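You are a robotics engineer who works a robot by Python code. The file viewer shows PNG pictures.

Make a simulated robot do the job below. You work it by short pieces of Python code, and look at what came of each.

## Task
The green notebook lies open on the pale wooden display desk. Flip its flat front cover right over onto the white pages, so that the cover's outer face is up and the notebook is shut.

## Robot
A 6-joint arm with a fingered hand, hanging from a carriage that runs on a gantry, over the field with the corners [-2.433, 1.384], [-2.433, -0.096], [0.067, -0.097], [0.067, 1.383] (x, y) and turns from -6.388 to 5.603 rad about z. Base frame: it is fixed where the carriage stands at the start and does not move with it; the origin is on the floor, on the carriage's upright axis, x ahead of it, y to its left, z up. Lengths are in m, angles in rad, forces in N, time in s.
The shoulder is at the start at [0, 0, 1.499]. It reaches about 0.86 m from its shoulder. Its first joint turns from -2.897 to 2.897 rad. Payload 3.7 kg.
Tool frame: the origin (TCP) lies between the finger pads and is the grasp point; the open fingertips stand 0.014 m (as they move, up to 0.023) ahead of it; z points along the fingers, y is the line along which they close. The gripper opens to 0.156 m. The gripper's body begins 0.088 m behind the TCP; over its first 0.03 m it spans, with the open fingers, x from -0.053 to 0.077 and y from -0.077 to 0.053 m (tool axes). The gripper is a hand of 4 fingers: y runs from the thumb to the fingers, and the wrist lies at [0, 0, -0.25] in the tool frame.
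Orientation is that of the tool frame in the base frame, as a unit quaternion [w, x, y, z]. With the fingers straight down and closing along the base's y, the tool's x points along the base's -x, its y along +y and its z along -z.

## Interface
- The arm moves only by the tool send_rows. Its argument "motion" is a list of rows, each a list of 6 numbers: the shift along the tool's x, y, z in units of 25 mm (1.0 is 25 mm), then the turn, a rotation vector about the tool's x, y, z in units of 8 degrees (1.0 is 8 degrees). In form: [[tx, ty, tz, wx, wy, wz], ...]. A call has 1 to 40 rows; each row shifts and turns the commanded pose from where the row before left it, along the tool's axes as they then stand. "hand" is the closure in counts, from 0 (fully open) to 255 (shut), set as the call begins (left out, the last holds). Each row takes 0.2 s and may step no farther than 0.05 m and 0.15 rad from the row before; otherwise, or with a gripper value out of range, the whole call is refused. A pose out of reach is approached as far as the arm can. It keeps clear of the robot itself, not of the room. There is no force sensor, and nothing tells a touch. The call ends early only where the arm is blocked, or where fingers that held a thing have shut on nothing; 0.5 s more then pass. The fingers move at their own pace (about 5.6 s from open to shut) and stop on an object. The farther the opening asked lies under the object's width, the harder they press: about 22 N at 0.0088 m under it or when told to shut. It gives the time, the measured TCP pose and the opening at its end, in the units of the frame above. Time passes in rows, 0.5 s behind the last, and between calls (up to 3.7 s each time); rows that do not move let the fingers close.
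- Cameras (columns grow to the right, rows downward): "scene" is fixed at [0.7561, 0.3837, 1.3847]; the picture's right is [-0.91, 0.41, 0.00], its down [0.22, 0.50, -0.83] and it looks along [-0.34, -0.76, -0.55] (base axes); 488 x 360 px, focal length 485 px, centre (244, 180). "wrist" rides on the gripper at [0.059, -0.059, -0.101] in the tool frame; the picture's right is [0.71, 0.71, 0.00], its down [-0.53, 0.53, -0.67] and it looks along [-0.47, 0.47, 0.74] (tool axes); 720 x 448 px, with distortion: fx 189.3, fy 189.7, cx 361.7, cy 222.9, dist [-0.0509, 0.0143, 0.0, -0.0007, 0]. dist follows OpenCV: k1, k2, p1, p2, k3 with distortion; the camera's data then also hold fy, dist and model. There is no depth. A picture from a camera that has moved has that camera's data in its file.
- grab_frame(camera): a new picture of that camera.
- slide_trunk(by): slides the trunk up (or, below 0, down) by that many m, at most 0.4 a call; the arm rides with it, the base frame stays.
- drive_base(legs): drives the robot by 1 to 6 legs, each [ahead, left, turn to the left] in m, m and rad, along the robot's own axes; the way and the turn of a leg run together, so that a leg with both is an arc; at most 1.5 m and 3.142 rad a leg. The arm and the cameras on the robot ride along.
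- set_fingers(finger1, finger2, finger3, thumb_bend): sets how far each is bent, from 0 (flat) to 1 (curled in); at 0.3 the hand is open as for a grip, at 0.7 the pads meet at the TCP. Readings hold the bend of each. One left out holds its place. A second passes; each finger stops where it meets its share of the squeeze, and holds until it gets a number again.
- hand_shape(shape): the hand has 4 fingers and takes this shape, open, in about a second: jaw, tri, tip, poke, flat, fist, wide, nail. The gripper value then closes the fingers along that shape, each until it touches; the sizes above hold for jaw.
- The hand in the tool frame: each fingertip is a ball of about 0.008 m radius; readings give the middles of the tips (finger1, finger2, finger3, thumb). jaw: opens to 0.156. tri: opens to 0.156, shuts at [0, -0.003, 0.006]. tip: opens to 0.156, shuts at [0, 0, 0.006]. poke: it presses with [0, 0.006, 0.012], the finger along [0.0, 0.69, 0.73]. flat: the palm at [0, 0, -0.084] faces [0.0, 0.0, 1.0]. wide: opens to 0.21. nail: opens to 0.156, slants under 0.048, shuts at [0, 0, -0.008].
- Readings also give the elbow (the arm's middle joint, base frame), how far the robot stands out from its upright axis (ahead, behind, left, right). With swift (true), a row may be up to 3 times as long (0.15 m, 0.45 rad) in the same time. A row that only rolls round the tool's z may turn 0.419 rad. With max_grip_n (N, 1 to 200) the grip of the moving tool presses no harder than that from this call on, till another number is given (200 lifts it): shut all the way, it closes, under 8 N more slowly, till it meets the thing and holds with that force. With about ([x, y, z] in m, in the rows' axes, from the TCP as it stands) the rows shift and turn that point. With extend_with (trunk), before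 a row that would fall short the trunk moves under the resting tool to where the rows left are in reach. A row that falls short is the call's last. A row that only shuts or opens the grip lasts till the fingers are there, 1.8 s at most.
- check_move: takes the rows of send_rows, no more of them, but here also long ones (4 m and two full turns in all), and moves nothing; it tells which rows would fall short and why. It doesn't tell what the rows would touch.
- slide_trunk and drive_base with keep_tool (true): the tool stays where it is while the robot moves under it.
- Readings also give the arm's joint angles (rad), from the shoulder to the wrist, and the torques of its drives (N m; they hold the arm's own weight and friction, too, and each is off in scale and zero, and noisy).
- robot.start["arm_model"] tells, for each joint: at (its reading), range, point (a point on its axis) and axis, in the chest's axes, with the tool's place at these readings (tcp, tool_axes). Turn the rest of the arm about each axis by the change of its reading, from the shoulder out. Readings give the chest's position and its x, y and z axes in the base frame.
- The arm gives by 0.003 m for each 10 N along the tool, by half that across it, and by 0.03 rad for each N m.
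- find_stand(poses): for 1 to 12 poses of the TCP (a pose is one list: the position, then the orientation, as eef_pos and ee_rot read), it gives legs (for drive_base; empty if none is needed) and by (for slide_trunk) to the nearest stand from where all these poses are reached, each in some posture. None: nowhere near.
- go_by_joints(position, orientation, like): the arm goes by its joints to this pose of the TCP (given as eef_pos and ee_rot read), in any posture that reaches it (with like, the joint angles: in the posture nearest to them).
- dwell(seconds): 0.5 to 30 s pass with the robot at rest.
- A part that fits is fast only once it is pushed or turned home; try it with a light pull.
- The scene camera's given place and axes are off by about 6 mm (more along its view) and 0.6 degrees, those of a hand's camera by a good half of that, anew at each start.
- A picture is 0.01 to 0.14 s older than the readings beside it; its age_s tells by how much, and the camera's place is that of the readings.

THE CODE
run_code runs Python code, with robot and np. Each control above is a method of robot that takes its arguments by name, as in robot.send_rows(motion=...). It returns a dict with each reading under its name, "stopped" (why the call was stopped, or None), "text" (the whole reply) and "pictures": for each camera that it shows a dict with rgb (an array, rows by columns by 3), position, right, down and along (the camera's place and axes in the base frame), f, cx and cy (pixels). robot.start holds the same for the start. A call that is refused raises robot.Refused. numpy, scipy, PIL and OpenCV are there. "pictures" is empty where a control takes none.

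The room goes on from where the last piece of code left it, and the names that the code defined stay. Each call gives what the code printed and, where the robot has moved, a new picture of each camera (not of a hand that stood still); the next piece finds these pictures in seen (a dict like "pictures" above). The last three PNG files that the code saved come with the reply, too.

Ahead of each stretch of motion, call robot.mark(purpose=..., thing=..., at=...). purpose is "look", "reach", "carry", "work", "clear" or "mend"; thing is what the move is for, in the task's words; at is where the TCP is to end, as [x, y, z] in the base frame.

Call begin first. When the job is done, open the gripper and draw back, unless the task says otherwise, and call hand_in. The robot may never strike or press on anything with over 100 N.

Request:
begin()

```text
The code runs in /workdir/runs/start0.
time_s: 0.0
eef_pos: [0.2847, -0.4101, 1.0892]
ee_rot: [-0.001, -0.001, 1.0, -0.001]
opening: 0.1559
shape: jaw
bend: [0.3, 0.3, 0.3, 0.3]
fingertips: [[0.0852, 0.0005, 0.006], [0.0, 0.0869, 0.0055], [-0.0864, -0.0001, 0.0061], [-0.0007, -0.0867, 0.0059]]
joint angles: [0.963, 0.693, 0.0, 1.316, 0.0, -2.009, -2.534]
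joint torques: [-1.43, 17.94, -1.3, 4.89, -0.01, 0.12, -0.26]
elbow: [0.139, -0.2003, 1.2587]
trunk travel left (down, up): [-0.565, 0.114]
robot x, y, heading: [0.0012, -0.0018, -0.003]
stands out: [0.38, 0.094, 0.094, 0.505]
chest position: [0.0001, 0.0005, 1.4983]
chest axes: [[1.0, 0.0, 0.0], [0.0, 1.0, 0.0], [0.0, 0.0, 1.0]]
at 0 s; pictures: scene, wrist
```

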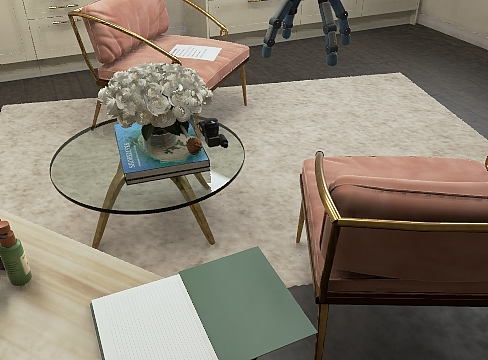

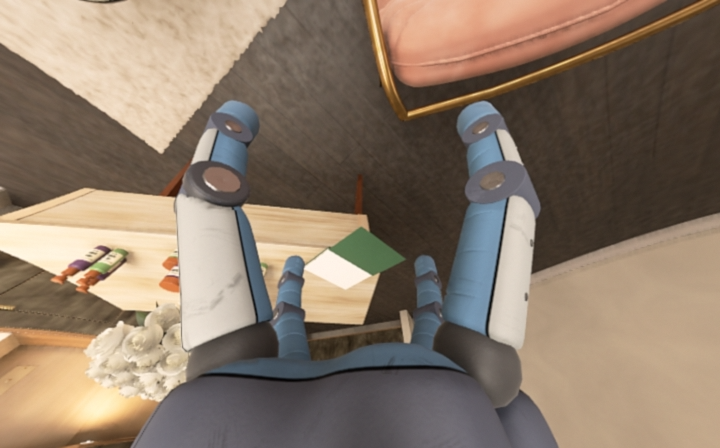

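```python
from PIL import Image
s=robot.start
print(s.keys())
for k,v in s.items():
    if k not in('pictures','text'): print(k,v)
for c,p in s['pictures'].items():
    print(c,{k:v for k,v in p.items() if k!='rgb'})
sc=s['pictures']['scene']; w0=s['pictures']['wrist']
Image.fromarray(sc['rgb']).resize((1464,1080),Image.BICUBIC).save('sc.png')
Image.fromarray(w0['rgb']).crop((250,170,470,360)).resize((1320,1140),Image.BICUBIC).save('w.png')
```

```text
dict_keys(['stopped', 'text', 'time_s', 'eef_pos', 'ee_rot', 'opening', 'shape', 'bend', 'fingertips', 'joint angles', 'joint torques', 'elbow', 'trunk travel left (down, up)', 'robot x, y, heading', 'stands out', 'chest position', 'chest axes', 'pictures', 'arm_model'])
stopped None
time_s 0.0
eef_pos [0.2847, -0.4101, 1.0892]
ee_rot [-0.001, -0.001, 1.0, -0.001]
opening 0.1559
shape jaw
bend [0.3, 0.3, 0.3, 0.3]
fingertips [[0.0852, 0.0005, 0.006], [0.0, 0.0869, 0.0055], [-0.0864, -0.0001, 0.0061], [-0.0007, -0.0867, 0.0059]]
joint angles [0.963, 0.693, 0.0, 1.316, 0.0, -2.009, -2.534]
joint torques [-1.43, 17.94, -1.3, 4.89, -0.01, 0.12, -0.26]
elbow [0.139, -0.2003, 1.2587]
trunk travel left (down, up) [-0.565, 0.114]
robot x, y, heading [0.0012, -0.0018, -0.003]
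stands out [0.38, 0.094, 0.094, 0.505]
chest position [0.0001, 0.0005, 1.4983]
chest axes [[1.0, 0.0, 0.0], [0.0, 1.0, 0.0], [0.0, 0.0, 1.0]]
arm_model {'at': [0.9629, 0.69255, 0.0, 1.31563, 0.00017, -2.00818, -2.53387], 'range': [[-2.86234, 2.86234], [-1.15192, 2.16421], [0.0, 0.0], [0.03491, 2.56563], [-1.46608, 1.46608], [-2.00713, 2.00713], [-3.00197, 3.00197]], 'point': [[0.0, 0.0, 0.0984], [0.0, 0.0, 0.0], [0.0371, -0.0534, -0.0783], [0.1392, -0.2001, -0.2388], [0.2473, -0.3554, -0.1891], [0.2851, -0.4098, -0.1581], [0.2851, -0.4098, -0.2281]], 'axis': [[0.0, 0.0, -1.0], [-0.8208, -0.5711, 0.0], [0.0, 0.0, 0.0], [-0.8208, -0.5711, 0.0], [0.2419, -0.3477, -0.9059], [-0.8209, -0.571, -0.0001], [0.0001, 0.0, -1.0]], 'slides': [False, False, False, False, False, False, False], 'tcp': [0.2851, -0.4098, -0.4084], 'tool_axes': [[-1.0, 0.0, -0.0001], [0.0, 1.0, 0.0], [0.0001, 0.0, -1.0]]}
scene {'position': array([0.7561, 0.3837, 1.3847]), 'right': array([-0.9139,  0.406 ,  0.    ]), 'down': array([ 0.224 ,  0.5042, -0.834 ]), 'along': array([-0.3386, -0.7622, -0.5517]), 'f': 485.4, 'cx': 244.0, 'cy': 180.0, 'age_s': 0.045}
wrist {'position': array([ 0.2253, -0.4686,  1.1927]), 'right': array([-0.7063,  0.7079, -0.0009]), 'down': array([0.5262, 0.5258, 0.6683]), 'along': array([ 0.4735,  0.4716, -0.7439]), 'f': 189.3, 'cx': 361.7, 'cy': 222.9, 'fy': 189.7, 'dist': array([-0.0509,  0.0143,  0.    , -0.0007,  0.    ]), 'model': 'radial', 'age_s': 0.022}
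at 0 s; pictures: sc.png, w.png
```

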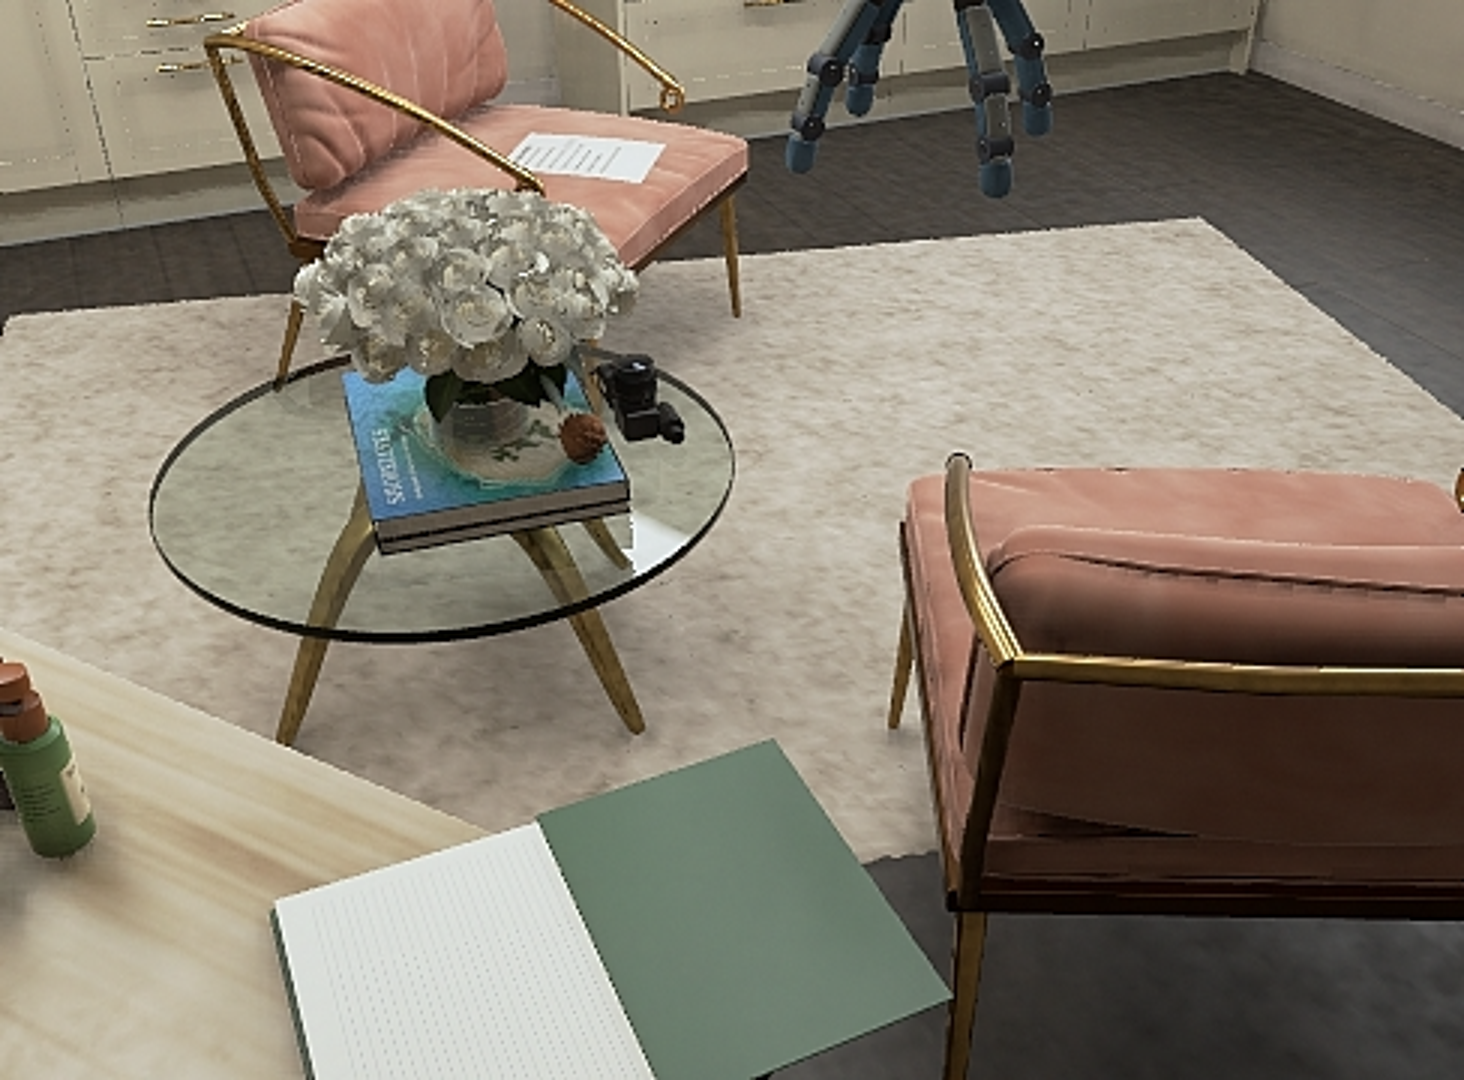

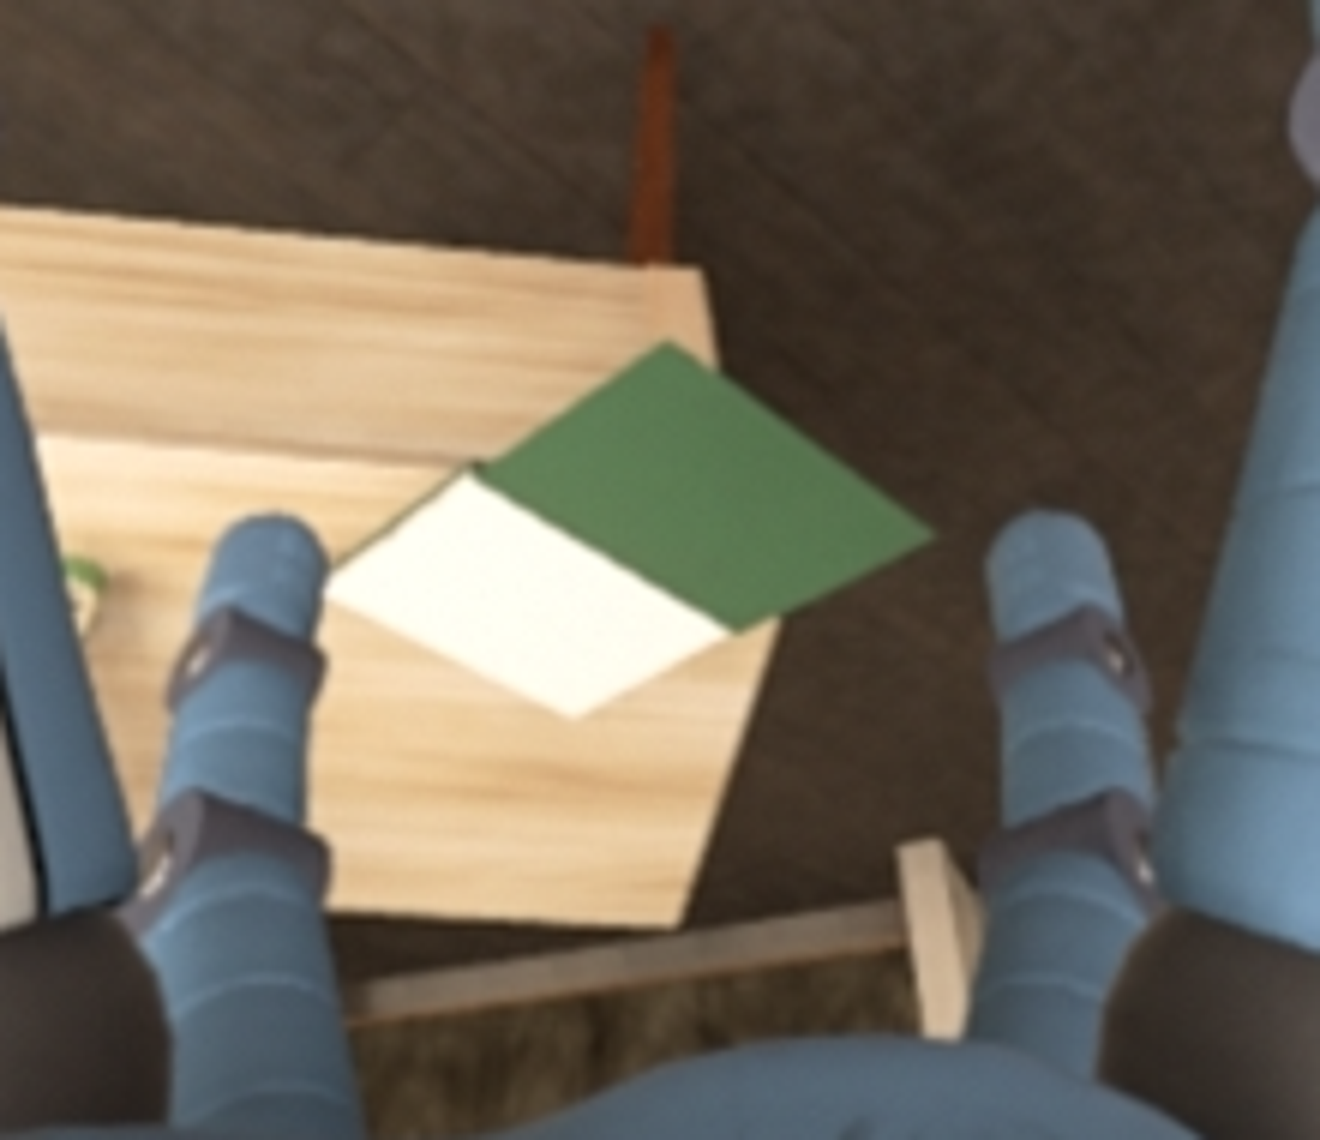

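```python
import cv2
from scipy.spatial.transform import Rotation as Rot
np.set_printoptions(precision=4,suppress=True)
def ray(p,u,v):
    if 'dist' in p:
        K=np.array([[p['f'],0,p['cx']],[0,p['fy'],p['cy']],[0,0,1]])
        x,y=cv2.undistortPointsIter(np.array([[[u,v]]],float),K,np.array(p['dist']),None,None,(3,100,1e-9))[0,0]
    else: x,y=(u-p['cx'])/p['f'],(v-p['cy'])/p['f']
    d=p['along']+x*p['right']+y*p['down']; return np.array(p['position']),d/np.linalg.norm(d)
def tri(rs):
    A=np.zeros((3,3));b=np.zeros(3)
    for o,d in rs:
        M=np.eye(3)-np.outer(d,d);A+=M;b+=M@o
    X=np.linalg.solve(A,b)
    return X,[round(float(np.linalg.norm(np.cross(X-o,d))),4) for o,d in rs]
def onz(p,u,v,z):
    o,d=ray(p,u,v);return o+d*(z-o[2])/d[2]
def proj(p,X):
    X=np.atleast_2d(X)-p['position'];c=np.stack([X@p['right'],X@p['down'],X@p['along']],1)
    K=np.array([[p['f'],0,p['cx']],[0,p.get('fy',p['f']),p['cy']],[0,0,1]])
    return cv2.projectPoints(c,np.zeros(3),np.zeros(3),K,np.array(p.get('dist',np.zeros(5)),float))[0][:,0]
S=lambda x,y:(x/3,y/3); W=lambda x,y:(250+x/6,170+y/6)
for n,a,b in [('A',(773,739),(668,339)),('B',(953,998),(937,536)),('C',(537,822),(470,472)),('D',(275,901),(320,588))]:
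    print(n,tri([ray(sc,*S(*a)),ray(w0,*W(*b))]))
for z in (0.74,0.76,0.78,0.8):
    print(z,[ (n,onz(w0,*W(*b),z)) for n,b in [('E',(735,634)),('F',(576,719)),('desk1',(40,435)),('desk2',(460,463)),('desk3',(780,620)),('desk4',(682,926))]])
    print([onz(sc,*S(*a),z) for a in [(0,630),(490,832)]])
```

```text
A (array([ 0.4729, -0.2126,  0.8083]), [0.0079, 0.0079])
B (array([ 0.4744, -0.0028,  0.8091]), [0.0068, 0.0068])
C (array([ 0.6195, -0.2141,  0.7995]), [0.0083, 0.0083])
D (array([ 0.764 , -0.2135,  0.8008]), [0.0078, 0.0078])
0.74 [('E', array([0.6964, 0.0668, 0.74  ])), ('F', array([0.8681, 0.067 , 0.74  ])), ('desk1', array([ 0.8479, -0.3823,  0.74  ])), ('desk2', array([ 0.6876, -0.1881,  0.74  ])), ('desk3', array([0.6618, 0.0763, 0.74  ])), ('desk4', array([1.1165, 0.4381, 0.74  ]))]
[array([ 0.9   , -0.6157,  0.74  ]), array([ 0.6289, -0.2696,  0.74  ])]
0.76 [('E', array([0.6756, 0.0431, 0.76  ])), ('F', array([0.8397, 0.0434, 0.76  ])), ('desk1', array([ 0.8204, -0.3861,  0.76  ])), ('desk2', array([ 0.6671, -0.2005,  0.76  ])), ('desk3', array([0.6425, 0.0522, 0.76  ])), ('desk4', array([1.0771, 0.398 , 0.76  ]))]
[array([ 0.8955, -0.5847,  0.76  ]), array([ 0.6329, -0.2494,  0.76  ])]
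0.78 [('E', array([0.6548, 0.0195, 0.78  ])), ('F', array([0.8113, 0.0197, 0.78  ])), ('desk1', array([ 0.7929, -0.3899,  0.78  ])), ('desk2', array([ 0.6467, -0.2129,  0.78  ])), ('desk3', array([0.6233, 0.0281, 0.78  ])), ('desk4', array([1.0377, 0.358 , 0.78  ]))]
[array([ 0.8911, -0.5537,  0.78  ]), array([ 0.6368, -0.2291,  0.78  ])]
0.8 [('E', array([ 0.634 , -0.0042,  0.8   ])), ('F', array([ 0.7829, -0.004 ,  0.8   ])), ('desk1', array([ 0.7654, -0.3937,  0.8   ])), ('desk2', array([ 0.6263, -0.2253,  0.8   ])), ('desk3', array([0.604 , 0.0041, 0.8   ])), ('desk4', array([0.9984, 0.3179, 0.8   ]))]
[array([ 0.8866, -0.5227,  0.8   ]), array([ 0.6408, -0.2088,  0.8   ])]
at 0 s; pictures: none, as the robot has not moved
```

```python
print('chair corner',tri([ray(sc,*S(1010,665)),ray(w0,405,116)]))
print('bottle',onz(sc,*S(65,850),0.79))
robot.mark(purpose="reach",thing="green notebook's front cover",at=[0.43,-0.16,0.78])
r=robot.hand_shape(shape='poke');print(r['text'])
```

```text
chair corner (array([ 0.2227, -0.3196,  0.7035]), [0.0066, 0.0066])
bottle [ 0.8602 -0.302   0.79  ]
time_s: 1.6
eef_pos: [0.2847, -0.4101, 1.0892]
ee_rot: [-0.001, -0.001, 1.0, -0.001]
opening: 0.0
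shape: poke
bend: [0.77, 0.76, 0.77, 0.94]
fingertips: [[0.0212, 0.0005, -0.0303], [0.0007, 0.0224, -0.0285], [-0.0208, -0.0003, -0.0298], [0.0001, 0.0039, 0.0042]]
joint angles: [0.963, 0.693, 0.0, 1.316, 0.0, -2.009, -2.534]
joint torques: [-1.51, 18.03, -1.7, 4.82, 0.03, 0.23, -0.3]
elbow: [0.139, -0.2003, 1.2587]
trunk travel left (down, up): [-0.565, 0.114]
robot x, y, heading: [0.0012, -0.0018, -0.003]
stands out: [0.367, 0.094, 0.094, 0.493]
chest position: [0.0001, 0.0005, 1.4983]
chest axes: [[1.0, 0.0, 0.0], [0.0, 1.0, 0.0], [0.0, 0.0, 1.0]]
at 2 s; pictures: scene, wrist
```

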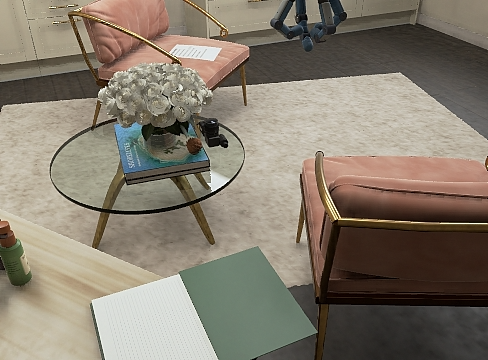

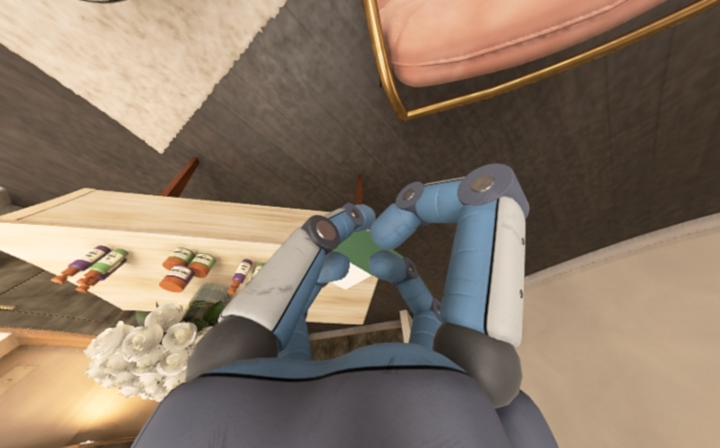

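```python
Image.fromarray(seen['scene']['rgb']).crop((250,0,370,80)).resize((1200,800),Image.BICUBIC).save('sc.png')
Image.fromarray(seen['wrist']['rgb']).crop((170,140,550,400)).resize((1330,910),Image.BICUBIC).save('w.png')
def pose(r):
    q=r['ee_rot'];return np.array(r['eef_pos']),Rot.from_quat([q[1],q[2],q[3],q[0]])
p,R=pose(r)
print(proj(sc,p+R.apply(robot.start['fingertips']))*3)
print(proj(w0,p+R.apply(robot.start['fingertips'])))
print((proj(sc,p+R.apply(r['fingertips']))-[250,0])*10)
print((proj(w0,p+R.apply(r['fingertips']))-[170,140])*3.5)
```

```text
[[1015.0954  125.0036]
 [ 974.478   184.8424]
 [ 779.8023  160.9214]
 [ 837.986   104.3988]]
[[475.31   117.0216]
 [426.2989 259.5594]
 [296.9386 258.9678]
 [242.7106 115.8088]]
[[617.3494 270.5491]
 [581.3933 325.272 ]
 [419.765  299.1294]
 [517.0717 470.4354]]
[[768.6493 305.1596]
 [757.2058 416.8429]
 [586.6401 420.0441]
 [682.4602 251.6558]]
at 2 s; pictures: sc.png, w.png
```

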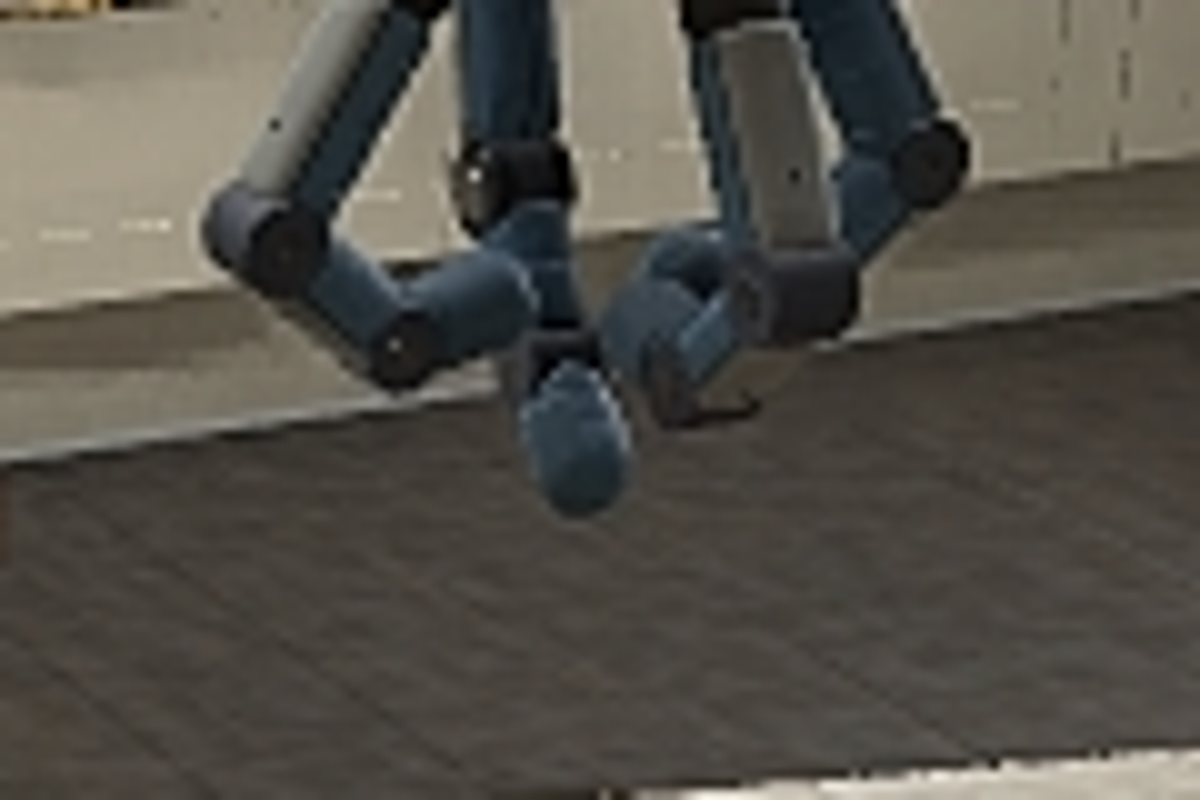

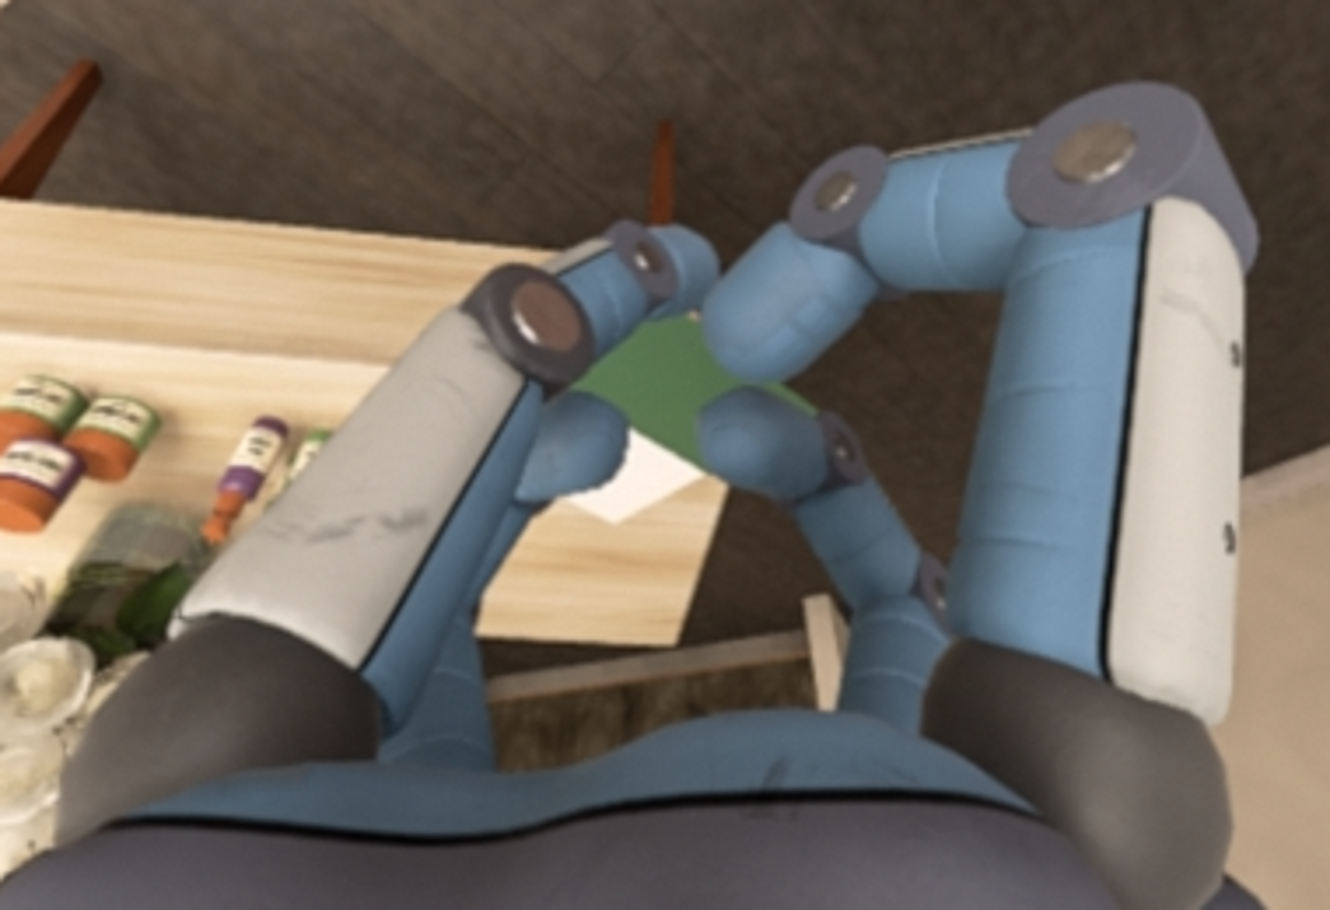

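```python
from scipy.optimize import least_squares
from scipy.spatial.transform import Slerp
def adj(p,x):
    M=np.stack([p['right'],p['down'],p['along']],1)
    M2=M@Rot.from_rotvec(x[3:6]).as_matrix()
    q=dict(p);q['position']=p['position']+M@x[:3];q['right'],q['down'],q['along']=M2.T;return q
r0=robot.start;p0,R0=pose(r0)
tips0=p0+R0.apply(r0['fingertips']);tips1=p0+R0.apply(r['fingertips'])
known=[('s',sc,tips0[i],S(*u)) for i,u in enumerate([(1037,122),(995,181),(798,159),(858,102)])]+[('s',sc,tips1[3],(307.7,47.0))]
known+=[('w',w0,tips0[i],u) for i,u in enumerate([(477,120),(425,265),(295,265),(239,119)])]
obs=[('s',sc,n,S(*u)) for n,u in dict(A=(773,739),B=(953,998),C=(537,822),D=(275,901)).items()]
obs+=[('w',w0,n,W(*u)) for n,u in dict(A=(668,339),B=(937,536),C=(470,472),D=(320,588),E=(735,634),F=(576,719)).items()]
def model(m):
    cx,cy,cz,yaw,L,Wd,Wc,zc,ov=m
    a=np.array([np.cos(yaw),np.sin(yaw),0]);b=np.array([-a[1],a[0],0]);C=np.array([cx,cy,cz]);up=np.array([0,0,zc-cz])
    return dict(C=C,D=C+a*Wd,E=C+b*L,F=C+a*Wd+b*L,A=C-a*Wc+up-b*ov,B=C-a*Wc+up+b*(L+ov))
def fit():
    def res(x):
        P=model(x[12:]);o=[]
        for c,p,X,u in known:o+=list((proj(adj(p,x[:6] if c=='s' else x[6:12]),X)[0]-u)/(0.7 if c=='s' else 2))
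        for c,p,n,u in obs:o+=list((proj(adj(p,x[:6] if c=='s' else x[6:12]),P[n])[0]-u)/0.6)
        o+=list(x[:12]/np.array([.005,.005,.008,.008,.008,.008,.003,.003,.004,.005,.005,.005]));o.append(x[20]/0.002)
        return np.array(o)
    f=least_squares(res,np.r_[np.zeros(12),0.62,-0.214,0.8,0,0.21,0.148,0.148,0.805,0],x_scale=0.01)
    sd=np.sqrt(np.diag(np.linalg.inv(f.jac.T@f.jac)))
    print('cost',f.cost,'\ncams',f.x[:12],'\nmodel',f.x[12:],'\nsd',sd[12:]);print(model(f.x[12:]));return f.x
xf=fit()
def rows_to(poses,p,R):
    rows=[]
    for p2,R2 in poses:
        rows.append(list(R.inv().apply(p2-p)/0.025)+list((R.inv()*R2).as_rotvec()/np.radians(8)));p,R=p2,R2
    return [[float(v) for v in x] for x in rows]
def Rh(down):
    d=np.radians(down);z=np.array([np.cos(d),0,-np.sin(d)]);x=np.array([0,1.,0]);return Rot.from_matrix(np.stack([x,np.cross(z,x),z],1))
pe=np.array([0.435,-0.16,1.08]);sl=Slerp([0,1],Rot.concatenate([R0,Rh(0)]))
N=18;path=[(p0+(pe-p0)*t,sl(t)) for t in np.arange(1,N+1)/N]
print(robot.check_move(motion=rows_to(path,p0,R0))['text'])
def wcam(p,R):
    q=dict(w0);D=R*R0.inv();q['position']=p+D.apply(w0['position']-p0)
    for k in('right','down','along'):q[k]=D.apply(w0[k])
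    return q
P=model(xf[12:]);im=seen['wrist']['rgb'].copy()
for i,col in [(6,(255,0,0)),(9,(0,255,0)),(11,(0,0,255)),(13,(255,0,255))]:
    cv2.polylines(im,[proj(wcam(*path[i]),np.array([P[k] for k in 'CABECDFE'])).astype(np.int32)],False,col,1)
Image.fromarray(im).save('w.png')
print('rail',onz(sc,*S(1460,682),0.70),onz(w0,715,0,0.70))
```

```text
cost 6.931092697385502 
cams [-0.0032 -0.0003  0.0026 -0.0002 -0.0106  0.0041  0.0005 -0.0026  0.0027
  0.0064  0.0024 -0.0015] 
model [ 0.6244 -0.2168  0.7955 -0.0007  0.207   0.1456  0.1482  0.8036  0.0006] 
sd [0.0026 0.0024 0.0028 0.0051 0.0024 0.0016 0.0015 0.0024 0.0012]
{'C': array([ 0.6244, -0.2168,  0.7955]), 'D': array([ 0.77  , -0.2169,  0.7955]), 'E': array([ 0.6246, -0.0098,  0.7955]), 'F': array([ 0.7702, -0.0099,  0.7955]), 'A': array([ 0.4762, -0.2174,  0.8036]), 'B': array([ 0.4763, -0.0091,  0.8036])}
would fall short: row 1, 2, 3, 4, 5, 6, 7, 8, 9, 10, 11, 12, 13, 14, 15, 16, 17, 18 (row 1: joint 5 at its end (1 is at the shoulder); short by 0.009 m and 0.052 rad; another posture of the arm reaches the last pose; with extend_with the robot looks for a place from which the rows are in reach)
fingertips at the last pose, as now bent (base frame): [[0.406, -0.139, 1.082], [0.407, -0.16, 1.104], [0.406, -0.181, 1.082], [0.44, -0.16, 1.086]]
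rail [-0.0807 -0.168   0.7   ] [-0.2272 -0.0914  0.7   ]
at 2 s; pictures: scene, wrist, w.png
```

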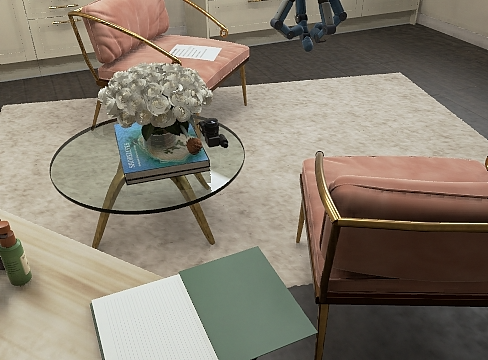

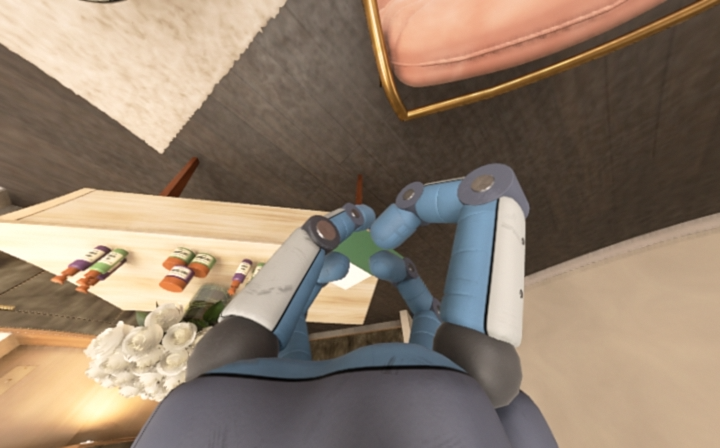

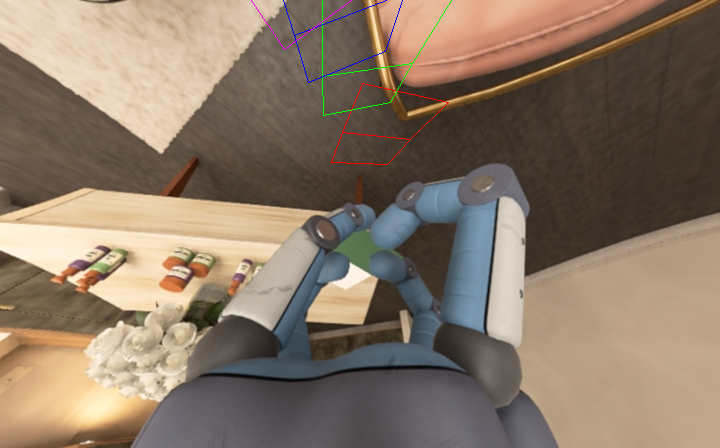

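```python
am=r0['arm_model'];q0=np.array(am['at']);rng=np.array(am['range']);idx=[0,1,3,4,5,6]
def fk(q,ch):
    Rm=np.eye(3);t=np.zeros(3);pts=[]
    for i in range(7):
        pt=np.array(am['point'][i]);pts.append(Rm@pt+t+ch)
        Ri=Rot.from_rotvec(np.array(am['axis'][i])*(q[i]-q0[i])).as_matrix()
        t=t+Rm@(pt-Ri@pt);Rm=Rm@Ri
    return Rm@am['tcp']+t+ch,Rot.from_matrix(Rm@np.array(am['tool_axes']).T),np.array(pts)
def ik(p,R,ch,qs):
    def f(x):
        q=np.zeros(7);q[idx]=x;a,b,_=fk(q,ch);return np.r_[a-p,0.2*(R.inv()*b).as_rotvec()]
    o=least_squares(f,np.array(qs)[idx]);q=np.zeros(7);q[idx]=o.x;return q,np.linalg.norm(o.fun)
ch0=np.array(r0['chest position'])
qe,e=ik(pe,Rh(0),ch0,[0.7,0.1,0,1.3,0,0,-1.5]);print(qe,e)
for t in np.linspace(0,1,11):
    a,b,pts=fk(q0+(qe-q0)*t,ch0);print(round(t,1),a,b.apply([0,0,1]),'wrist',pts[5])
ch=ch0+[0,0,-0.3];q=qe
for th,dn in [(0,0),(30,0),(60,0),(90,15),(110,30),(130,40),(150,45),(175,45)]:
    t=np.radians(th);p=np.array([0.624-0.133*np.cos(t)-0.009*np.sin(t),-0.16+0.04*min(th/90,1),0.797+0.133*np.sin(t)-0.009*np.cos(t)])
    q,e=ik(p,Rh(dn),ch,q);print(th,q,round(e,4),'elbow',fk(q,ch)[2][3])
```

```text
[ 0.9655 -0.0627  0.      1.4491 -0.9735  0.1045 -0.1523] 2.5897122452527195e-09
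0.0 [ 0.2852 -0.4093  1.0899] [ 0.0001  0.     -1.    ] wrist [ 0.2852 -0.4093  1.3402]
0.1 [ 0.2995 -0.4272  1.0589] [ 0.0675 -0.1352 -0.9885] wrist [ 0.2826 -0.3934  1.3063]
0.2 [ 0.3198 -0.436   1.0343] [ 0.1655 -0.2431 -0.9558] wrist [ 0.2784 -0.3751  1.2735]
0.3 [ 0.3445 -0.4338  1.0158] [ 0.2884 -0.3166 -0.9037] wrist [ 0.2723 -0.3545  1.242 ]
0.4 [ 0.3715 -0.4198  1.0036] [ 0.4273 -0.3516 -0.8329] wrist [ 0.2646 -0.3318  1.2121]
0.5 [ 0.3981 -0.3941  0.998 ] [ 0.5716 -0.3477 -0.7433] wrist [ 0.2551 -0.307   1.1841]
0.6 [ 0.4215 -0.3577  0.9995] [ 0.7093 -0.3087 -0.6337] wrist [ 0.244  -0.2804  1.1582]
0.7 [ 0.4389 -0.3128  1.0086] [ 0.8294 -0.2422 -0.5035] wrist [ 0.2313 -0.2522  1.1346]
0.8 [ 0.4479 -0.2625  1.0253] [ 0.9221 -0.1594 -0.3527] wrist [ 0.2171 -0.2226  1.1136]
0.9 [ 0.4469 -0.2102  1.0494] [ 0.9803 -0.0739 -0.1833] wrist [ 0.2015 -0.1918  1.0953]
1.0 [ 0.435 -0.16   1.08 ] [ 1.  0. -0.] wrist [ 0.1847 -0.16    1.08  ]
0 [ 0.7656  0.0384  0.      1.3774 -0.7716  0.1115 -0.1079] 0.0 elbow [ 0.0348 -0.0329  0.8605]
30 [ 0.6842  0.0096  0.      1.6873 -0.6881 -0.0976  0.0799] 0.0 elbow [ 0.0298 -0.0238  0.8592]
60 [ 0.5393  0.1104  0.      1.7652 -0.5603 -0.2604  0.1601] 0.0 elbow [ 0.0621 -0.0367  0.8648]
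90 [ 0.4103  0.3643  0.      1.7475 -0.5517 -0.7451  0.2832] 0.0 elbow [ 0.1411 -0.0609  0.8937]
110 [ 0.3595  0.6273  0.      1.5137 -0.636  -1.0323  0.3792] 0.0 elbow [ 0.2132 -0.0796  0.9441]
130 [ 0.2982  0.8302  0.      1.1514 -0.4973 -1.0795  0.2513] 0.0 elbow [ 0.2622 -0.0801  0.9952]
150 [ 0.25    1.0045  0.      0.7085 -0.2938 -0.9224  0.058 ] 0.0 elbow [ 0.2959 -0.075   1.0458]
175 [ 0.2195  1.1258  0.      0.2306 -0.164  -0.5434 -0.0662] 0.0148 elbow [ 0.3139 -0.0695  1.0839]
at 2 s; pictures: none, as the robot has not moved
```

```python
pe=np.array([0.44,-0.16,1.03])
qe,e=ik(pe,Rh(0),ch0,qe)
N=18;path=[];q=q0
for t in np.arange(1,N+1)/N:
    Rt=fk(q0+(qe-q0)*t,ch0)[1]
    p=p0+(pe-p0)*np.array([t,t**1.6,1-(1-t)**2]);path.append((p,Rt))
rows=rows_to(path,p0,R0)
c=robot.check_move(motion=rows);print(c['text'])
if 'would fall short: row' not in c['text']:
    robot.mark(purpose="reach",thing="green notebook's front cover",at=[0.44,-0.16,0.78])
    r=robot.send_rows(motion=rows);print(r['text'])
    if r['stopped'] is None:
        r=robot.slide_trunk(by=float(0.78-r['eef_pos'][2]));print(r['text'])
```

```text
would fall short: row 7, 8, 9, 10, 11, 12, 13, 14, 15, 16, 17, 18 (row 7: joint 6 at its end (1 is at the shoulder); short by 0.004 m and 0.035 rad; another posture of the arm reaches the last pose; with extend_with the robot looks for a place from which the rows are in reach)
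fingertips at the last pose, as now bent (base frame): [[0.411, -0.139, 1.032], [0.412, -0.16, 1.054], [0.411, -0.181, 1.032], [0.445, -0.16, 1.036]]
at 2 s; pictures: scene, wrist
```

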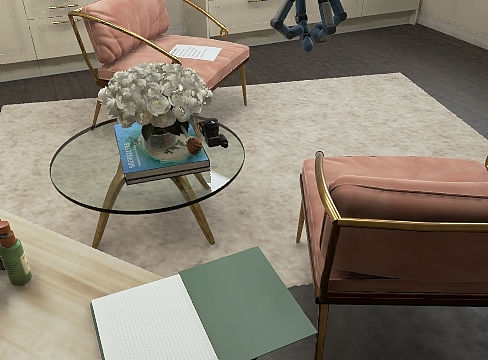

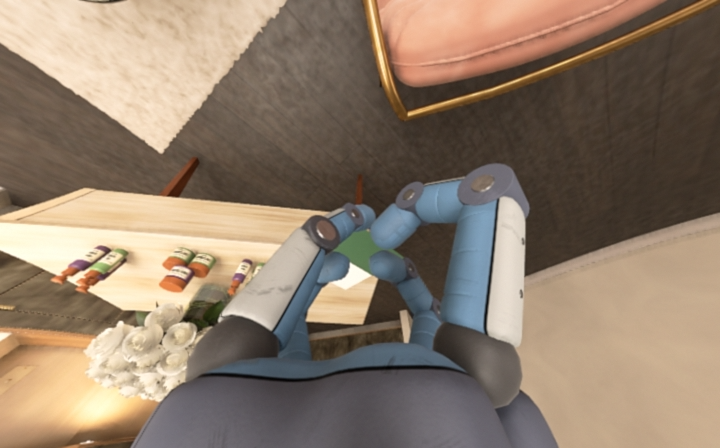

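```python
print(qe)
q=q0
for (p,R_),rw in zip(path,rows):
    q,e=ik(p,R_,ch0,q);print(q,round(e,4),p,np.array(rw))
path2=[fk(q0+(qe-q0)*t,ch0)[:2] for t in np.arange(1,N+1)/N]
print(robot.check_move(motion=rows_to(path2,p0,R0))['text'])
```

```text
[ 0.9526  0.03    0.      1.1035 -0.9985  0.248  -0.364 ]
[ 0.9458  0.6357  0.      1.3946 -0.0488 -1.9538 -2.4041] 0.0 [ 0.2933 -0.4076  1.0828] [-0.3458  0.0979  0.2549  0.5013 -0.2474  0.5006]
[ 0.9269  0.5741  0.      1.4778 -0.0804 -1.899  -2.2911] 0.0 [ 0.302  -0.4027  1.0768] [-0.3224  0.2392  0.2363  0.4375 -0.3416  0.4667]
[ 0.9074  0.5101  0.      1.5572 -0.0851 -1.8379 -2.2038] 0.0 [ 0.3106 -0.3959  1.0711] [-0.2866  0.3429  0.2109  0.3402 -0.4358  0.4587]
[ 0.8846  0.4445  0.      1.6305 -0.0445 -1.7696 -2.1569] 0.0 [ 0.3192 -0.3876  1.0658] [-0.2424  0.4265  0.1843  0.2276 -0.5121  0.4617]
[ 0.8496  0.3797  0.      1.6945  0.0869 -1.6948 -2.1872] 0.0 [ 0.3278 -0.3779  1.0609] [-0.1923  0.4953  0.1594  0.1039 -0.5674  0.4758]
[ 0.7751  0.3327  0.      1.7352  0.4581 -1.6184 -2.4195] 0.0 [ 0.3365 -0.367   1.0563] [-0.1375  0.5522  0.1385 -0.0258 -0.6001  0.5004]
[ 0.6549  0.4382  0.      1.6484  1.4996 -1.5772 -3.2796] 0.0047 [ 0.3451 -0.3549  1.0521] [-0.0785  0.599   0.1233 -0.1562 -0.6096  0.5351]
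[ 0.7551  0.594   0.      1.3679  2.6142 -1.8106 -4.4058] 0.0 [ 0.3537 -0.3418  1.0483] [-0.0146  0.6369  0.1151 -0.2823 -0.5969  0.5789]
[ 0.7495  0.5283  0.      1.4149  2.5761 -1.919  -4.2795] 0.0 [ 0.3624 -0.3276  1.0448] [ 0.0551  0.666   0.1146 -0.3995 -0.564   0.6308]
[ 0.7504  0.4736  0.      1.4194  2.564  -2.0575 -4.1837] 0.0 [ 0.371  -0.3124  1.0417] [ 0.1317  0.6852  0.122  -0.5038 -0.5139  0.6895]
[ 0.7533  0.4285  0.      1.3854  2.5615 -2.2218 -4.1017] 0.0 [ 0.3796 -0.2964  1.039 ] [ 0.2158  0.6927  0.1371 -0.5926 -0.4506  0.7536]
[ 0.7547  0.394   0.      1.3115  2.5622 -2.4107 -4.0284] 0.0 [ 0.3882 -0.2794  1.0366] [ 0.3074  0.6857  0.1591 -0.664  -0.3784  0.8216]
[ 0.7509  0.3727  0.      1.1922  2.5624 -2.6258 -3.9645] 0.0 [ 0.3969 -0.2615  1.0346] [ 0.4054  0.6609  0.1866 -0.7177 -0.3018  0.8917]
[ 0.738   0.3701  0.      1.0117  2.5583 -2.8758 -3.9155] 0.0 [ 0.4055 -0.2428  1.0329] [ 0.5075  0.615   0.218  -0.7544 -0.225   0.9624]
[ 0.7101  0.4045  0.      0.7096  2.5393 -3.1959 -3.9077] 0.0 [ 0.4141 -0.2233  1.0316] [ 0.6096  0.545   0.2509 -0.776  -0.1516  1.0319]
[ 0.6534  0.4866  0.      0.2745  2.4786 -3.571  -3.9553] 0.0063 [ 0.4227 -0.203   1.0307] [ 0.7069  0.4489  0.2829 -0.785  -0.0847  1.0987]
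[ 0.5915  0.4634  0.      0.2437  2.465  -3.6893 -3.8171] 0.0192 [ 0.4314 -0.1819  1.0302] [ 0.7929  0.3261  0.3113 -0.7848 -0.0261  1.1612]
[ 0.5219  0.4443  0.      0.2125  2.461  -3.8068 -3.6665] 0.033 [ 0.44 -0.16  1.03] [ 0.8609  0.1777  0.333  -0.7788  0.0234  1.2179]
every row is in reach
fingertips at the last pose, as now bent (base frame): [[0.411, -0.139, 1.032], [0.412, -0.16, 1.054], [0.411, -0.181, 1.032], [0.445, -0.16, 1.036]]
at 2 s; pictures: scene, wrist
```

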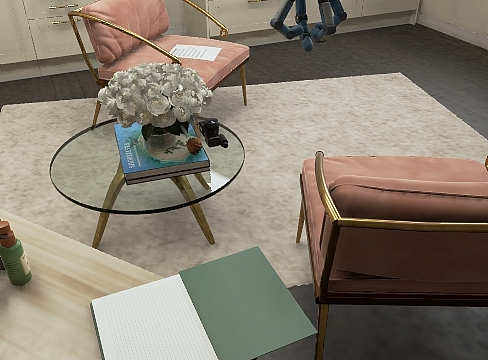

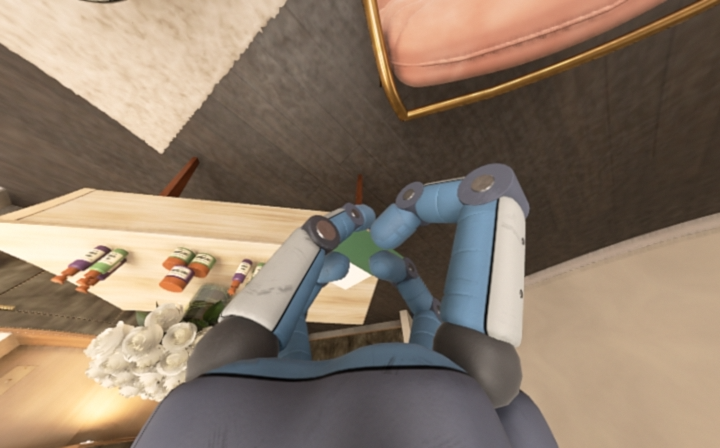

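```python
zmin=min(p[2] for p,_ in path2);print('lowest',zmin)
def quat(R):
    x,y,z,w=R.as_quat();return [float(w),float(x),float(y),float(z)]
robot.mark(purpose="reach",thing="green notebook's front cover",at=[0.44,-0.16,0.78])
if zmin>0.982: r=robot.go_by_joints(position=pe.tolist(),orientation=quat(Rh(0)),like=qe.tolist())
else: r=robot.send_rows(motion=rows_to(path2,p0,R0))
print(r['text'])
if r['stopped'] is None and np.linalg.norm(r['eef_pos']-pe)<0.01:
    r=robot.slide_trunk(by=float(0.78-r['eef_pos'][2]));print(r['text'])
```

```text
lowest 0.9606338742005164
Traceback (most recent call last):
  File "code9", line 7, in <module>
    else: r=robot.send_rows(motion=rows_to(path2,p0,R0))
            ~~~~~~~~~~~~~~~^^^^^^^^^^^^^^^^^^^^^^^^^^^^^
Refused: row 12 steps farther than a row can; nothing moved
at 2 s; pictures: scene, wrist
```

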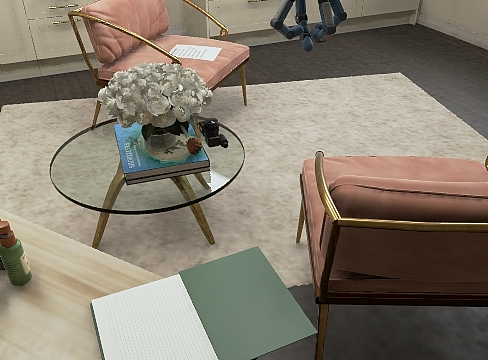

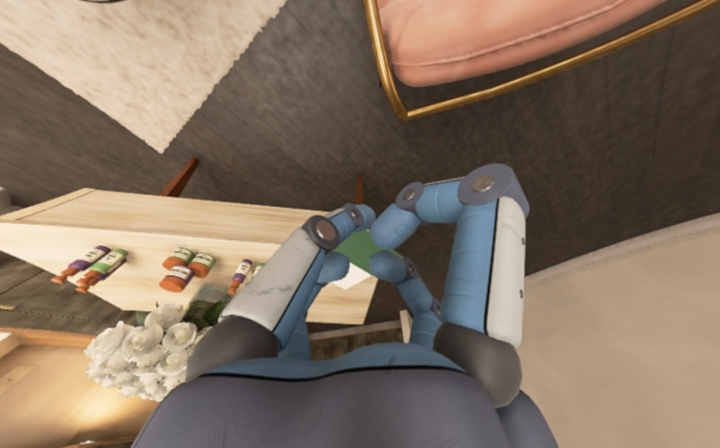

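```python
from scipy.optimize import minimize
def qpath(t,k):
    q=q0+(qe-q0)*t;q[idx]+=k*t*(1-t);return q
def cost(k):
    ps=[fk(qpath(t,k),ch0)[:2] for t in np.linspace(0,1,13)]
    return sum(np.sum((b[0]-a[0])**2)+0.02*(a[1].inv()*b[1]).magnitude()**2 for a,b in zip(ps,ps[1:]))*12+0.004*k@k
k=minimize(cost,np.zeros(6)).x;print(k)
N=20;path3=[fk(qpath(t,k),ch0)[:2] for t in np.arange(1,N+1)/N]
rows=rows_to(path3,p0,R0);a=np.array(rows)
print(np.array([p for p,_ in path3]));mx=np.linalg.norm(a[:,3:],axis=1).max()*np.radians(8);print(mx,np.linalg.norm(a[:,:3],axis=1).max()*.025)
c=robot.check_move(motion=rows);print(c['text'])
if c['text'].startswith('every row') and mx<0.149:
    robot.mark(purpose="reach",thing="green notebook's front cover",at=[0.44,-0.16,0.78])
    r=robot.send_rows(motion=rows);print(r['text']);rmid=r
    if r['stopped'] is None and np.linalg.norm(r['eef_pos']-pe)<0.01:
        r=robot.slide_trunk(by=float(0.78-r['eef_pos'][2]));print(r['text'])
```

```text
[-0.5223 -0.8773  1.8557  0.228  -0.6838  0.9775]
[[ 0.2962 -0.4039  1.0739]
 [ 0.3072 -0.3979  1.0607]
 [ 0.3184 -0.3912  1.0498]
 [ 0.3298 -0.3837  1.041 ]
 [ 0.3416 -0.3752  1.0339]
 [ 0.3537 -0.3656  1.0282]
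 [ 0.3661 -0.3547  1.0234]
 [ 0.3787 -0.3423  1.0193]
 [ 0.3912 -0.3285  1.0156]
 [ 0.4033 -0.3131  1.0123]
 [ 0.4149 -0.2963  1.0092]
 [ 0.4255 -0.2783  1.0065]
 [ 0.4348 -0.2593  1.0043]
 [ 0.4425 -0.2399  1.0029]
 [ 0.4482 -0.2206  1.0028]
 [ 0.4518 -0.2023  1.0042]
 [ 0.453  -0.186   1.0075]
 [ 0.4516 -0.1727  1.0129]
 [ 0.4473 -0.1637  1.0205]
 [ 0.44   -0.16    1.03  ]]
0.18042001157357457 0.02124671953771802
every row is in reach
fingertips at the last pose, as now bent (base frame): [[0.411, -0.139, 1.032], [0.412, -0.16, 1.054], [0.411, -0.181, 1.032], [0.445, -0.16, 1.036]]
at 2 s; pictures: scene, wrist
```

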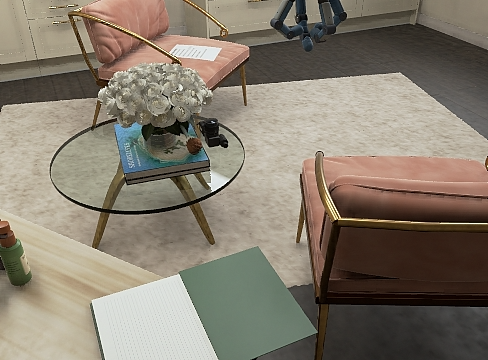

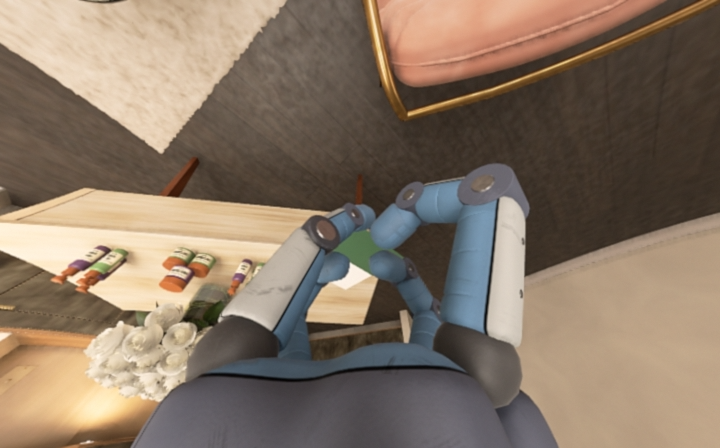

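```python
def resample(f,dp,dr,n=300):
    ts=np.linspace(0,1,n);ps=[f(t) for t in ts]
    s=np.r_[0,np.cumsum([max(np.linalg.norm(b[0]-a[0])/dp,(a[1].inv()*b[1]).magnitude()/dr) for a,b in zip(ps,ps[1:])])]
    M=int(np.ceil(s[-1]));return [f(t) for t in np.interp(np.arange(1,M+1)/M*s[-1],s,ts)]
def f(t):
    p,R_=fk(qpath(t,k),ch0)[:2]
    u=max(0,(t-0.6)/0.4);p=p+np.array([-0.010*np.sin(np.pi*u)**2,0,-0.028*u**3]);return p,R_
path3=resample(f,0.022,0.135);rows=rows_to(path3,p0,R0)
c=robot.check_move(motion=rows);print(len(rows),c['text'])
if c['text'].startswith('every row'):
    robot.mark(purpose="reach",thing="green notebook's front cover",at=[0.44,-0.16,0.78])
    r=robot.send_rows(motion=rows);print(r['text']);rmid=r
    if r['stopped'] is None and np.linalg.norm(r['eef_pos']-path3[-1][0])<0.01:
        r=robot.slide_trunk(by=float(0.78-r['eef_pos'][2]));print(r['text'])
```

```text
20 every row is in reach
fingertips at the last pose, as now bent (base frame): [[0.411, -0.139, 1.004], [0.412, -0.16, 1.026], [0.411, -0.181, 1.004], [0.445, -0.16, 1.008]]
time_s: 6.2
eef_pos: [0.4409, -0.161, 1.0045]
ee_rot: [0.499, 0.502, 0.498, 0.5]
opening: 0.0
shape: poke
bend: [0.76, 0.76, 0.76, 0.9]
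fingertips: [[0.0232, 0.0, -0.0315], [-0.0001, 0.0232, -0.0315], [-0.0229, 0.0004, -0.0317], [0.0005, -0.0003, 0.0056]]
joint angles: [0.955, 0.115, 0.0, 0.84, -1.044, 0.34, -0.52]
joint torques: [-2.01, 7.18, -1.96, 3.44, -1.22, 1.54, -0.31]
elbow: [0.0458, -0.0588, 1.1659]
joints allow a turn about the tool's z of: [3.491, -2.443]
trunk travel left (down, up): [-0.565, 0.114]
robot x, y, heading: [0.0012, -0.0018, -0.003]
stands out: [0.458, 0.094, 0.094, 0.244]
chest position: [0.0001, 0.0005, 1.4983]
chest axes: [[1.0, 0.0, 0.0], [0.0, 1.0, 0.0], [0.0, 0.0, 1.0]]
time_s: 9.6
eef_pos: [0.4414, -0.1604, 0.7787]
ee_rot: [0.499, 0.501, 0.499, 0.5]
opening: 0.0
shape: poke
bend: [0.76, 0.76, 0.76, 0.9]
fingertips: [[0.0232, 0.0, -0.0315], [-0.0001, 0.0232, -0.0315], [-0.0229, 0.0004, -0.0317], [0.0005, -0.0003, 0.0056]]
joint angles: [0.955, 0.117, 0.0, 0.838, -1.045, 0.34, -0.522]
joint torques: [-1.31, 7.64, -1.61, 3.83, -1.16, 1.48, -0.31]
elbow: [0.0426, -0.0611, 0.9409]
trunk travel left (down, up): [-0.341, 0.338]
robot x, y, heading: [0.0012, -0.0018, -0.003]
stands out: [0.458, 0.094, 0.094, 0.244]
chest position: [0.0003, -0.0008, 1.2748]
chest axes: [[1.0, 0.0, 0.0], [0.0, 1.0, 0.0], [0.0, 0.0, 1.0]]
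at 10 s; pictures: scene, wrist
```

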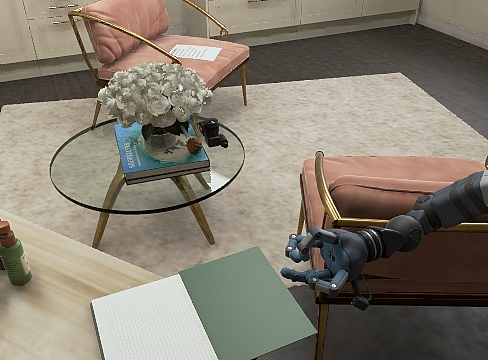

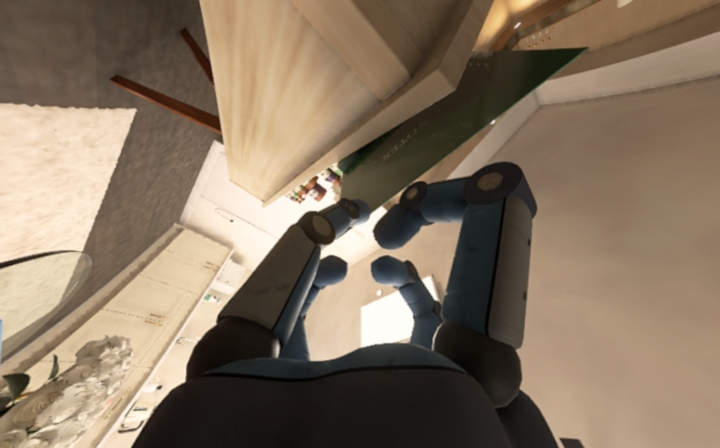

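```python
s1,w1=seen['scene'],seen['wrist'];r1=r
p1,R1=pose(r);T=p1+R1.apply(r['fingertips'][3])
def overlay(p,x,box,z,pts,name):
    im=np.array(Image.fromarray(p['rgb']).crop(box).resize(((box[2]-box[0])*z,(box[3]-box[1])*z),Image.BICUBIC))
    im=(255*(im/255.)**0.7).astype(np.uint8)
    for u in (proj(adj(p,x),np.array(pts))-box[:2])*z: cv2.circle(im,tuple(int(v) for v in u),3,(255,0,0),-1)
    Image.fromarray(im).save(name)
P=model(xf[12:]);pts=[T,P['C'],P['E']]+[P['A']+(P['B']-P['A'])*t for t in np.linspace(0,1,7)]
overlay(s1,xf[:6],(160,210,380,360),6,pts,'sc.png');overlay(w1,xf[6:12],(300,20,620,260),4,pts,'w.png')
print(T,(proj(adj(s1,xf[:6]),T)-[160,210])*6)
```

```text
[ 0.447  -0.1599  0.7784] [[759.8629 375.6591]]
at 10 s; pictures: sc.png, w.png
```

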